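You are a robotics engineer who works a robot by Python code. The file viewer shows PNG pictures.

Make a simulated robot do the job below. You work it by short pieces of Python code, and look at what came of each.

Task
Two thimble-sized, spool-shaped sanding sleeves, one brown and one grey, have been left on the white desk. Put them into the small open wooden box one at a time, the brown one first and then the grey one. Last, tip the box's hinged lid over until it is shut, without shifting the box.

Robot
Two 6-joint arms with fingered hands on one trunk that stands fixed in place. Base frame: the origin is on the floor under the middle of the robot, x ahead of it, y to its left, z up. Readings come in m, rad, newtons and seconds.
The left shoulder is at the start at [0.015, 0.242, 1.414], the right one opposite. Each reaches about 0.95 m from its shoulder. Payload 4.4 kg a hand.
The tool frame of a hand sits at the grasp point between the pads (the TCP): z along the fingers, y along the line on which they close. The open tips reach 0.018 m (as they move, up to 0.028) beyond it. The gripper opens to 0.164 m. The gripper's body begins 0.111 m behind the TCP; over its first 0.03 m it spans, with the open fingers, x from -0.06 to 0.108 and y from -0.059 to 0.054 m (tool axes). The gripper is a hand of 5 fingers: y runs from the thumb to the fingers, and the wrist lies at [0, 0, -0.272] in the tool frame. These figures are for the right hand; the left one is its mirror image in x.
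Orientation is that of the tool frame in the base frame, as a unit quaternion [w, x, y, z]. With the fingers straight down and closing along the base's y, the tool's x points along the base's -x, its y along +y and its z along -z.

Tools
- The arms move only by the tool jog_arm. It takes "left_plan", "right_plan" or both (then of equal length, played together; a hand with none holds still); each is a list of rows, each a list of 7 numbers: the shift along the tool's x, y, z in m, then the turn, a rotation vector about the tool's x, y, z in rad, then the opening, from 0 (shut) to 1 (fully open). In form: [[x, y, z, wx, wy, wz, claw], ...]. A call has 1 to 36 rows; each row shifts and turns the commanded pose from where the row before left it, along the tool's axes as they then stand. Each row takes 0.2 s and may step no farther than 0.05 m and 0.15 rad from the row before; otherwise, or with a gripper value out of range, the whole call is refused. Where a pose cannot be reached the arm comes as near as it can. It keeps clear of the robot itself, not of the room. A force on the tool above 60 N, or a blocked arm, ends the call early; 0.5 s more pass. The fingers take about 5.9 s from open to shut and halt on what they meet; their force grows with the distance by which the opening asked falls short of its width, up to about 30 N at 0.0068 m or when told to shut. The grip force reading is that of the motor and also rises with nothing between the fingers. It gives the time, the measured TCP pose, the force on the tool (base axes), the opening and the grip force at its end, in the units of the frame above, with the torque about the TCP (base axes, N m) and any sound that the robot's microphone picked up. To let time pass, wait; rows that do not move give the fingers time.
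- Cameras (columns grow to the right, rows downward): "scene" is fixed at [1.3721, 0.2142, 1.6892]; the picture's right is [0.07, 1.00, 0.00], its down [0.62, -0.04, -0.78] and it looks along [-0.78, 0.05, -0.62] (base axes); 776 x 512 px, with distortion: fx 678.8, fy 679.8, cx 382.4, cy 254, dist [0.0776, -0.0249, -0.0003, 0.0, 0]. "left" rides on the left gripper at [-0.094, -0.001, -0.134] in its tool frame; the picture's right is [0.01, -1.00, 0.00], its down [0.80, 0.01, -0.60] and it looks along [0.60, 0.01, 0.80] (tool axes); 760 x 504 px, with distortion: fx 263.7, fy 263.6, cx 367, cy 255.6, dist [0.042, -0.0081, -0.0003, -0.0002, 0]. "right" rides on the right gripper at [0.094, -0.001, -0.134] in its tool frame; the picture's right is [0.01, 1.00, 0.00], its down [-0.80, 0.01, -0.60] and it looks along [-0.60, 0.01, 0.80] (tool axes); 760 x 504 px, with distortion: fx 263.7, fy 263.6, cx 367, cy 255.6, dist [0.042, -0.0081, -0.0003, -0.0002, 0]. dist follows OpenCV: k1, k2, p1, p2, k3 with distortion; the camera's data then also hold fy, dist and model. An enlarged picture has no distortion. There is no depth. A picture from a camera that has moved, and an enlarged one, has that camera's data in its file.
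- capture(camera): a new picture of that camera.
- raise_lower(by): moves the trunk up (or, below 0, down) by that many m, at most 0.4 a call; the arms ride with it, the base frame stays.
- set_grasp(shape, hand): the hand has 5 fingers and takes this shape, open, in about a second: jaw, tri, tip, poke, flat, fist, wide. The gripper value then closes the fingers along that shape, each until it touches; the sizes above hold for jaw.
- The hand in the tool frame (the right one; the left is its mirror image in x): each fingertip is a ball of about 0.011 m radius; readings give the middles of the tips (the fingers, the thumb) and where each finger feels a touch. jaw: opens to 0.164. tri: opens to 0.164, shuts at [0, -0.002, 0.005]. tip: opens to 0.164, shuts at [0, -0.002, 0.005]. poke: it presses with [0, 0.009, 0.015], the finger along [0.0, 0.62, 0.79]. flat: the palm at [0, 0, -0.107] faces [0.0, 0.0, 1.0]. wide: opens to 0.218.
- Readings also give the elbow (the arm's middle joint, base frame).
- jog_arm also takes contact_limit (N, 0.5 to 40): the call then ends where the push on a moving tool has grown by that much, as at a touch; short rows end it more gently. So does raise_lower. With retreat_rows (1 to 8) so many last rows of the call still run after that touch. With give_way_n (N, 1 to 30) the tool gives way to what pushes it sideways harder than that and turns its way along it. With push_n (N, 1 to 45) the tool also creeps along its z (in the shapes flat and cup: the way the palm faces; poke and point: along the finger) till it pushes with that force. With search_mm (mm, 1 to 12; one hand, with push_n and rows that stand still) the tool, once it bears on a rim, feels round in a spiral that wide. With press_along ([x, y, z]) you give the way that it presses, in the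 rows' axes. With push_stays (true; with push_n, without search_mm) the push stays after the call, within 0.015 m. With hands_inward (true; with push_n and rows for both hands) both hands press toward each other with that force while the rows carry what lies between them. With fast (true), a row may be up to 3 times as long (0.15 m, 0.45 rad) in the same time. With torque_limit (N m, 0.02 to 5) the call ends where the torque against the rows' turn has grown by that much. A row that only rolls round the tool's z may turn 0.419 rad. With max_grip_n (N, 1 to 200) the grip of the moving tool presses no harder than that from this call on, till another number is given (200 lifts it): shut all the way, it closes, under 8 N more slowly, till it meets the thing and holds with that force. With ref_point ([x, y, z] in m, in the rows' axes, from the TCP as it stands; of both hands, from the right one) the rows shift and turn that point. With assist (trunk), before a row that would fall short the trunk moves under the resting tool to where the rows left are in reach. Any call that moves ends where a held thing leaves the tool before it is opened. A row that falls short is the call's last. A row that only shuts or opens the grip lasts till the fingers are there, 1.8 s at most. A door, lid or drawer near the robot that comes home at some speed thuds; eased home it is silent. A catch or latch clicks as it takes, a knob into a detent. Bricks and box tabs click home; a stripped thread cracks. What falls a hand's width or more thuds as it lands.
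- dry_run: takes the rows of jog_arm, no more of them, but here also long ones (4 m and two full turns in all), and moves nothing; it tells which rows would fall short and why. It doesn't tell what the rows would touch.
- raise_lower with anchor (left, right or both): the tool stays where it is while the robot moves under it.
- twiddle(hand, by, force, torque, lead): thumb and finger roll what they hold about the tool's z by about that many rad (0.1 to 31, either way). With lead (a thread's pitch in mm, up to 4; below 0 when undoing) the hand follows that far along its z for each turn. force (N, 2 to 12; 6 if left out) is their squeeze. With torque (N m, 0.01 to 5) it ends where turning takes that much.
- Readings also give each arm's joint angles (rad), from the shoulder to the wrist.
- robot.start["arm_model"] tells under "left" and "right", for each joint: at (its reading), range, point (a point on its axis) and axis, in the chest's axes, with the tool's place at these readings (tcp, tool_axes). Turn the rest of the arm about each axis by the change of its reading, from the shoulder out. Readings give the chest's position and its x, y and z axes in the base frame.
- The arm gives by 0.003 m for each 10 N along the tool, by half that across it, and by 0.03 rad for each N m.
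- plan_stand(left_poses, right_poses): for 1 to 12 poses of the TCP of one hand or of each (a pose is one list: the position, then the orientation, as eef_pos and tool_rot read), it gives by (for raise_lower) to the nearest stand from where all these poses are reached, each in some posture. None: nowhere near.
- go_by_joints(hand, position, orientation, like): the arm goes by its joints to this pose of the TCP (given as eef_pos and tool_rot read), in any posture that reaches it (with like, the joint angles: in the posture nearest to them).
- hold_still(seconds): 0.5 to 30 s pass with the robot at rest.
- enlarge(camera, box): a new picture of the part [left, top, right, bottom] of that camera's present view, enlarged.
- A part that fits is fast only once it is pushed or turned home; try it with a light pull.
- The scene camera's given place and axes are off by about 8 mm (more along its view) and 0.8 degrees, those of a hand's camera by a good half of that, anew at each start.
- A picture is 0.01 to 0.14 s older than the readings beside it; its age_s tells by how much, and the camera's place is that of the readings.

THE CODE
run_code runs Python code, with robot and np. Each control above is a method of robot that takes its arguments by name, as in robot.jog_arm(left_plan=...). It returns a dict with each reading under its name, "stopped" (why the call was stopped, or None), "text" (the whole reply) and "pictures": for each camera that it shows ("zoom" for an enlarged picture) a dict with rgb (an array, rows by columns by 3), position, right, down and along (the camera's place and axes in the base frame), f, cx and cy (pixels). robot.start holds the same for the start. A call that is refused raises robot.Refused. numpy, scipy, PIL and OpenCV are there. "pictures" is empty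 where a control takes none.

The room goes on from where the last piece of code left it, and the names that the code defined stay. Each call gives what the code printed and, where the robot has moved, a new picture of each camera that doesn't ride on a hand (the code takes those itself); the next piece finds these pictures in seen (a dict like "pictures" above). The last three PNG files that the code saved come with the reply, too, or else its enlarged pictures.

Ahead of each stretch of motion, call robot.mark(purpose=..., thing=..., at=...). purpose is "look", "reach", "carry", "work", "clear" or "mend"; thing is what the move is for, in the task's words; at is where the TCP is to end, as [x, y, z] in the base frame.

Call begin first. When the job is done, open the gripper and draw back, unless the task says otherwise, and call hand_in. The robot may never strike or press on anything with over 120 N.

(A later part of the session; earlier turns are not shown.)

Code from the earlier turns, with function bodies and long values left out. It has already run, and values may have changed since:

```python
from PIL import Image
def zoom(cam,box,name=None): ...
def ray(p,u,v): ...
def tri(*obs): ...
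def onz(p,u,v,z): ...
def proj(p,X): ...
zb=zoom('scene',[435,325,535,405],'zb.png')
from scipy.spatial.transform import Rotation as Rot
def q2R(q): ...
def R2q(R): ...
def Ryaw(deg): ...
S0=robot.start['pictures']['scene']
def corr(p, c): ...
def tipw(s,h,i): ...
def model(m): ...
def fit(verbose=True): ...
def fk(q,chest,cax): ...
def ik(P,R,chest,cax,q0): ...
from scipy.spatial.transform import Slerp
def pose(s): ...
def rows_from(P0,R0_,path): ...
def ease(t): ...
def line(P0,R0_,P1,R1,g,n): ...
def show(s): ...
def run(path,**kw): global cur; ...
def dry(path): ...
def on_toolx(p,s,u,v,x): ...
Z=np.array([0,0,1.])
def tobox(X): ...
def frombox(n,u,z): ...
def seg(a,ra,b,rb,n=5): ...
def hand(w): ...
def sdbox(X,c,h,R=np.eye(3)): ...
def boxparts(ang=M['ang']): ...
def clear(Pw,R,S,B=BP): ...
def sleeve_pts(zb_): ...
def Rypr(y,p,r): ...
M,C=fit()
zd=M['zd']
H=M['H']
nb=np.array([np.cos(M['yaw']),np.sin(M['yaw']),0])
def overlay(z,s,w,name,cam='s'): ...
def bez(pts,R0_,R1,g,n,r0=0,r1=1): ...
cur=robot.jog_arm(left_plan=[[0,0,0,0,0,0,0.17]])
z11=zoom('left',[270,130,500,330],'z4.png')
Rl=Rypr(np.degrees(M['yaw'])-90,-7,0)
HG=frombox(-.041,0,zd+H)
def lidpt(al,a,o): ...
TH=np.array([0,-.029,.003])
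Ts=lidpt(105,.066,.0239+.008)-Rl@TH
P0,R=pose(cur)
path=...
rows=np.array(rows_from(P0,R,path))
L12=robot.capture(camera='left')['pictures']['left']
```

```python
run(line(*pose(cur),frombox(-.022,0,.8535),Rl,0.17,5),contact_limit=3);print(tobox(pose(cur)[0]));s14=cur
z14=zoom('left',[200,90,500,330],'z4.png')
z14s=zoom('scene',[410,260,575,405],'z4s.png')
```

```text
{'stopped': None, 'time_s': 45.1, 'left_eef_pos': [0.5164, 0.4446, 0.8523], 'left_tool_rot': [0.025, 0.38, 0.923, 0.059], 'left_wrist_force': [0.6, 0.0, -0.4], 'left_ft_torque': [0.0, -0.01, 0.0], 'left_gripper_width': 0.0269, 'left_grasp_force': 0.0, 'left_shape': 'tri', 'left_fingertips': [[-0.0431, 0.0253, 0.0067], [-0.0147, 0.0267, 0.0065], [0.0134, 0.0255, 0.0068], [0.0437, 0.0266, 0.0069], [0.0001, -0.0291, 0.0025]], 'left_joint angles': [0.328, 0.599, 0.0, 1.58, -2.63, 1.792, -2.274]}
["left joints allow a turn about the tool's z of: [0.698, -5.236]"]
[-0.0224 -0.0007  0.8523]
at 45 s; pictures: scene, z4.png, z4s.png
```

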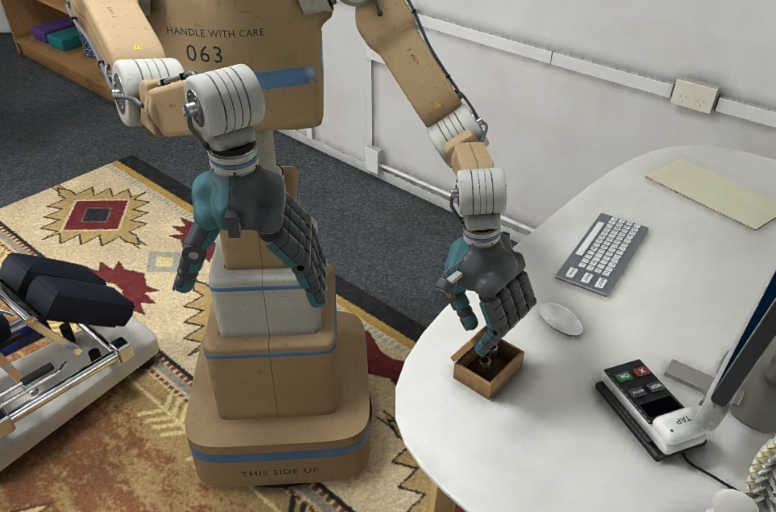

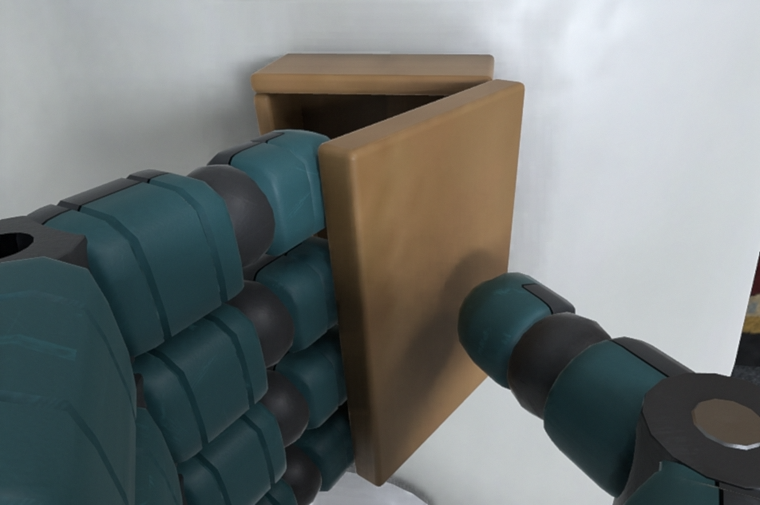

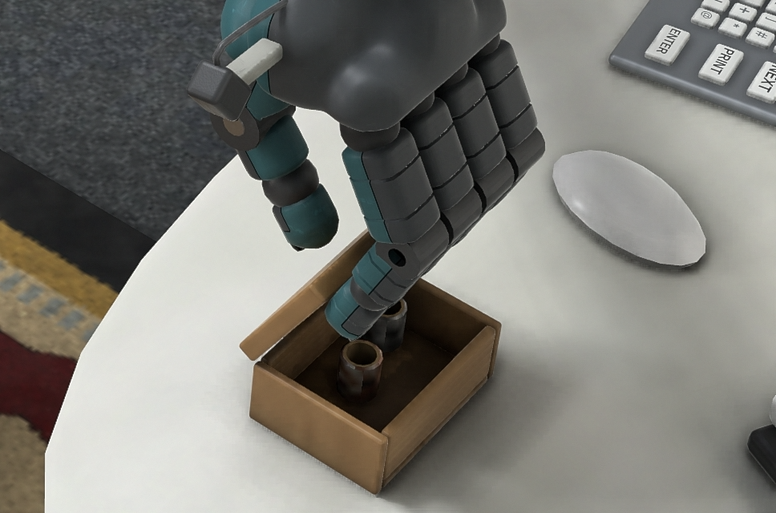

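```python
Rl2=Rypr(np.degrees(M['yaw'])-90,-3,0)
def tcp_for(nh,zh,w,R): return HG+nh*nb+zh*Z-R@np.array([0,w/2+.0115,.0066])
P0,R=pose(cur);F0=P0+R@np.array([0,.0255,.0066])-HG;th0=np.degrees(np.arctan2(F0[2],F0@nb));r0=np.hypot(F0[2],F0@nb);print(th0,r0)
sl=Slerp([0,1],Rot.from_matrix([R,Rl2]));path=[];N=13
for i in range(1,N+1):
    t=i/N;th=th0+(21-th0)*t;rr=r0+(.073-r0)*t;w=.028+.052*t;Rn=sl(t).as_matrix()
    p=tcp_for(rr*np.cos(np.radians(th)),rr*np.sin(np.radians(th)),w,Rn);path.append((p,Rn,w/.164))
    B=boxparts(np.radians(th)+np.arcsin(.011/rr))
    print(tobox(p),round(w,3),'thumb',clear(p,Rn,hand(w-.012)[52:65],B).min().round(4),'fingers',clear(p,Rn,hand(w)[:52],B)[:4].min().round(4))
t=robot.dry_run(left_plan=rows_from(*pose(cur),path))['text'];print(t);assert 'every row' in t
robot.mark(purpose='work',thing="box's hinged lid",at=tcp_for(.099,.011,.104,Rl2).tolist())
run(path,contact_limit=4);print(tobox(pose(cur)[0]),[tobox(tipw(cur,'left',i))-tobox(HG) for i in range(5)])
z15=zoom('left',[170,90,530,350],'z4.png')
z15s=zoom('scene',[410,260,575,405],'z4s.png')
```

```text
51.130711897039184 0.07126734218215669
[-0.0221 -0.      0.8505] 0.032 thumb 0.0069 fingers 0.0427
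[-0.0218 -0.      0.8485] 0.036 thumb 0.0088 fingers 0.0409
[-0.0216 -0.      0.8466] 0.04 thumb 0.0105 fingers 0.039
[-0.0215 -0.      0.8445] 0.044 thumb 0.0119 fingers 0.037
[-0.0215 -0.      0.8424] 0.048 thumb 0.0131 fingers 0.0349
[-0.0216 -0.      0.8402] 0.052 thumb 0.014 fingers 0.0327
[-0.0217 -0.      0.838 ] 0.056 thumb 0.0147 fingers 0.0304
[-0.022  -0.      0.8357] 0.06 thumb 0.015 fingers 0.0281
[-0.0223 -0.      0.8333] 0.064 thumb 0.0151 fingers 0.0257
[-0.0227 -0.      0.831 ] 0.068 thumb 0.0149 fingers 0.0233
[-0.0233 -0.      0.8285] 0.072 thumb 0.0149 fingers 0.0208
[-0.0239 -0.      0.8261] 0.076 thumb 0.0156 fingers 0.0182
[-0.0246  0.      0.8236] 0.08 thumb 0.0168 fingers 0.0156
every row is in reach
left fingertips at the last pose, as now bent (base frame): [[0.564, 0.432, 0.819], [0.543, 0.453, 0.818], [0.523, 0.473, 0.818], [0.503, 0.493, 0.818], [0.494, 0.424, 0.819]]
{'stopped': None, 'time_s': 48.2, 'left_eef_pos': [0.5144, 0.445, 0.8227], 'left_tool_rot': [0.014, 0.381, 0.924, 0.026], 'left_wrist_force': [0.0, -0.9, 0.6], 'left_ft_torque': [0.02, -0.02, -0.01], 'left_gripper_width': 0.0785, 'left_grasp_force': 0.0, 'left_shape': 'tri', 'left_fingertips': [[-0.0434, 0.0511, 0.0075], [-0.014, 0.0508, 0.0074], [0.0137, 0.0518, 0.007], [0.043, 0.0511, 0.0065], [-0.0004, -0.0525, 0.0033]], 'left_joint angles': [0.344, 0.581, 0.0, 1.461, -2.604, 1.751, -2.32]}
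["left joints allow a turn about the tool's z of: [0.524, -5.236]"]
[-0.0235  0.001   0.8227] [array([ 0.0689, -0.0424,  0.0249]), array([ 0.0686, -0.013 ,  0.0249]), array([0.0696, 0.0147, 0.0251]), array([0.0688, 0.044 , 0.0254]), array([-0.0348,  0.0005,  0.0228])]
at 48 s; pictures: scene, z4.png, z4s.png
```

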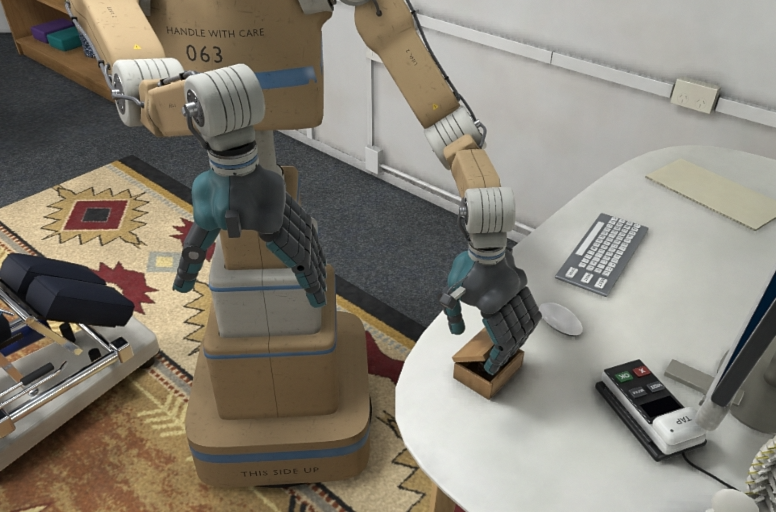

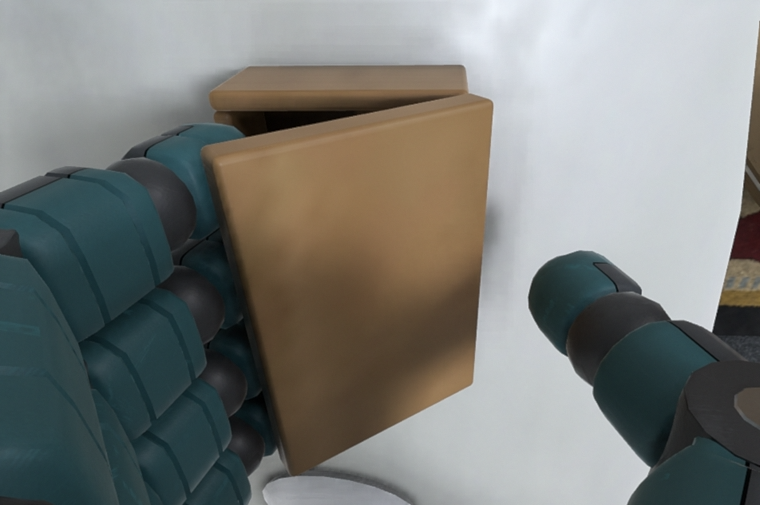

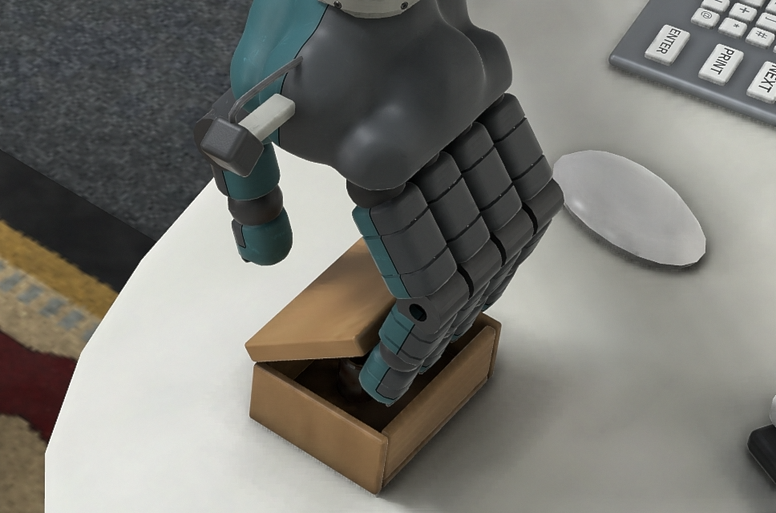

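```python
pts=[(.073,.021),(.077,.0175),(.081,.0156),(.085,.015),(.089,.0132),(.093,.0102),(.097,.007),(.101,.005),(.106,.005)]
path=[(tcp_for(a,b,.08+.004*(i+1),Rl2),Rl2,(.08+.004*(i+1))/.164) for i,(a,b) in enumerate(pts)]
print([clear(p,Rn,hand(g*.164))[:4].min().round(4) for p,Rn,g in path])
run(path,contact_limit=3);print([tobox(tipw(cur,'left',i))-tobox(HG) for i in range(5)])
z16=zoom('left',[170,90,530,350],'z4.png')
z16s=zoom('scene',[410,260,575,405],'z4s.png')
```

```text
[np.float64(0.01), np.float64(0.0063), np.float64(0.0044), np.float64(0.0041), np.float64(0.0038), np.float64(0.0039), np.float64(0.0054), np.float64(0.0085), np.float64(0.0134)]
{'stopped': None, 'time_s': 50.4, 'left_eef_pos': [0.5284, 0.4571, 0.8025], 'left_tool_rot': [0.008, 0.385, 0.923, 0.021], 'left_wrist_force': [0.5, 0.0, 0.3], 'left_ft_torque': [0.0, 0.01, 0.0], 'left_gripper_width': 0.1167, 'left_grasp_force': 0.0, 'left_shape': 'tri', 'left_fingertips': [[-0.0435, 0.0693, 0.0073], [-0.0133, 0.069, 0.0072], [0.0137, 0.0689, 0.0062], [0.043, 0.0695, 0.0068], [-0.0005, -0.0726, 0.0035]], 'left_joint angles': [0.391, 0.569, 0.0, 1.319, -2.623, 1.686, -2.386]}
["left joints allow a turn about the tool's z of: [0.524, -5.411]", 'heard: click']
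[array([ 0.1052, -0.0444,  0.0047]), array([ 0.1051, -0.0142,  0.0049]), array([0.1051, 0.0128, 0.0059]), array([0.106 , 0.0421, 0.0054]), array([-0.0365, -0.0004,  0.0022])]
at 50 s; pictures: scene, z4.png, z4s.png
```

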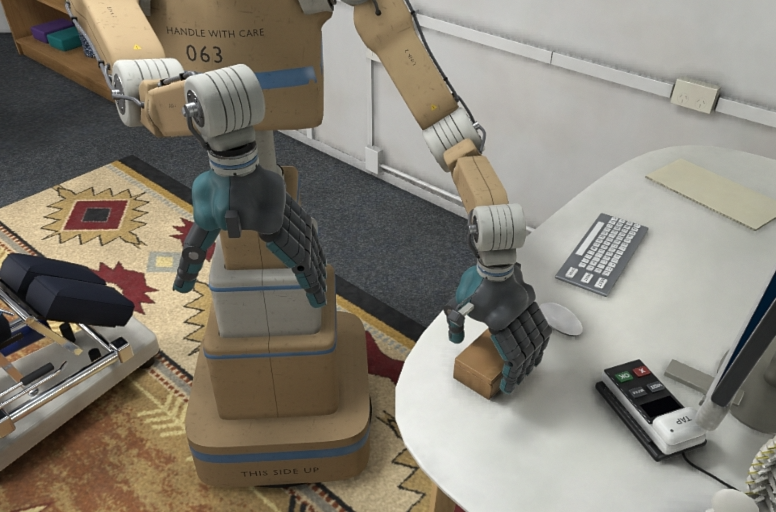

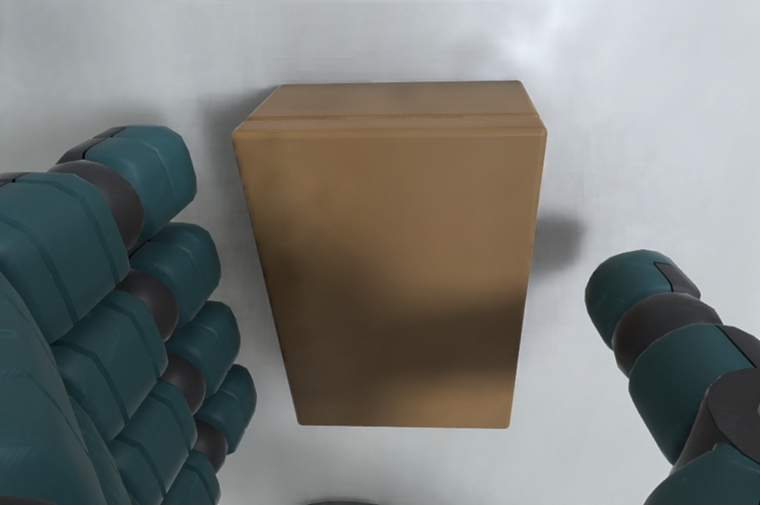

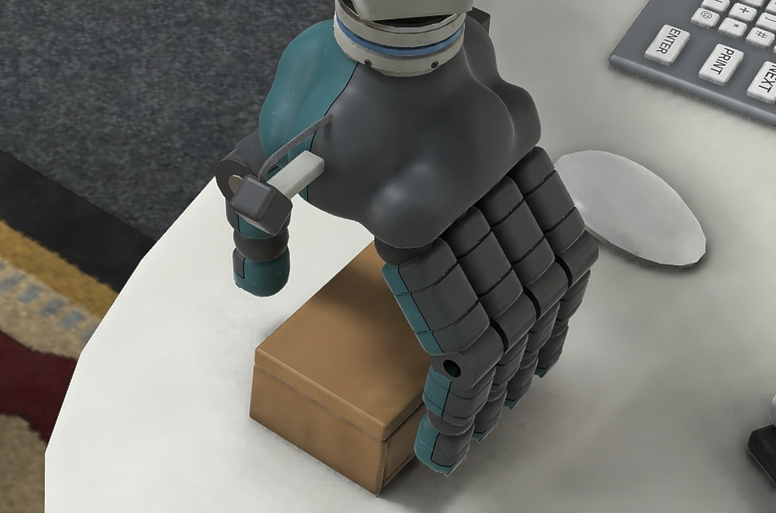

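```python
P0,R=pose(cur);E=np.array([.43,.48,.96])
path=bez([P0,P0+[0,0,.11],E],R,R,1.0,11)
t=robot.dry_run(left_plan=rows_from(*pose(cur),path))['text'];print(t);assert 'every row' in t
robot.mark(purpose='clear',thing="box's hinged lid",at=E.tolist())
run(path)
zb2=zoom('scene',[435,325,535,405]);Image.fromarray(np.vstack([zb['rgb'],zb2['rgb']])).save('cmp.png')
S1=robot.capture(camera='scene')['pictures']['scene']
Image.fromarray(np.clip(np.abs(S1['rgb'].astype(int)-S0['rgb'])*3,0,255).astype('uint8')).save('diff.png')
```

```text
every row is in reach
left fingertips at the last pose, as now bent (base frame): [[0.509, 0.497, 0.956], [0.489, 0.518, 0.956], [0.469, 0.538, 0.956], [0.449, 0.558, 0.956], [0.379, 0.428, 0.953]]
{'stopped': None, 'time_s': 52.9, 'left_eef_pos': [0.4312, 0.4798, 0.9592], 'left_tool_rot': [0.008, 0.385, 0.923, 0.022], 'left_wrist_force': [-0.1, -0.7, -0.4], 'left_ft_torque': [0.01, 0.01, -0.03], 'left_gripper_width': 0.1638, 'left_grasp_force': 0.0, 'left_shape': 'tri', 'left_fingertips': [[-0.0431, 0.0933, 0.0065], [-0.0142, 0.0933, 0.0068], [0.0138, 0.0922, 0.0071], [0.0434, 0.0927, 0.0072], [0.0003, -0.0966, 0.0033]], 'left_joint angles': [0.202, 1.021, 0.0, 1.868, -2.098, 1.876, -2.049]}
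["left joints allow a turn about the tool's z of: [0.873, -5.061]"]
at 53 s; pictures: scene, cmp.png, diff.png
```

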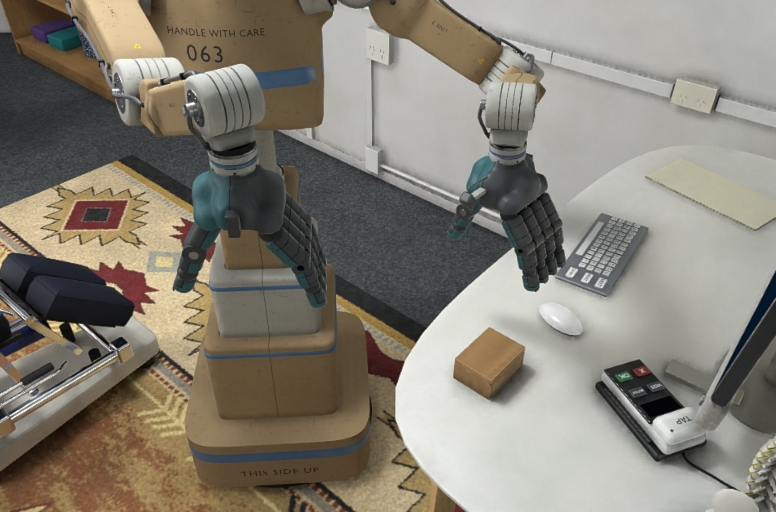

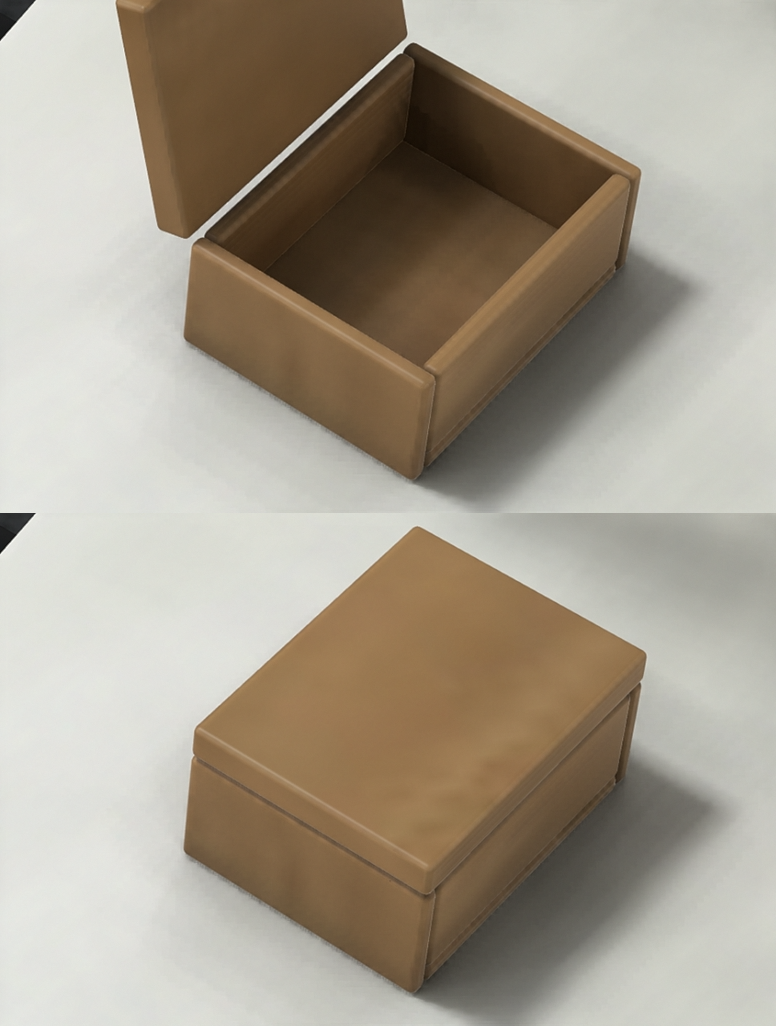

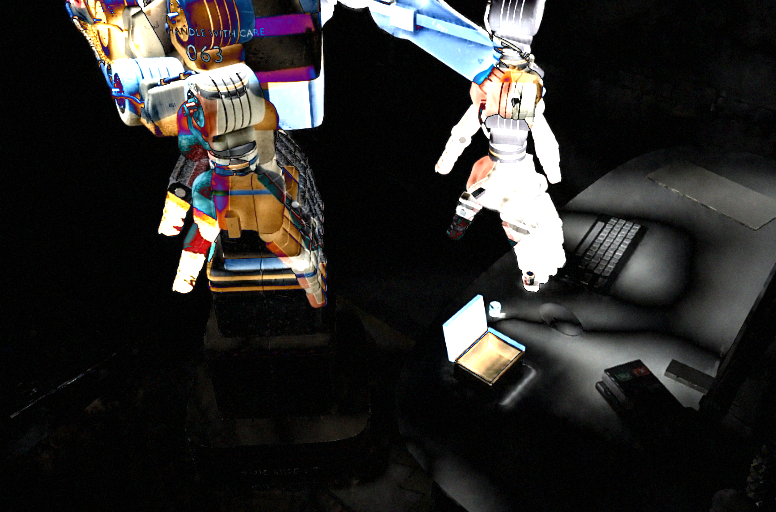

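Request:
hand_in()

```text
Handed in.
```

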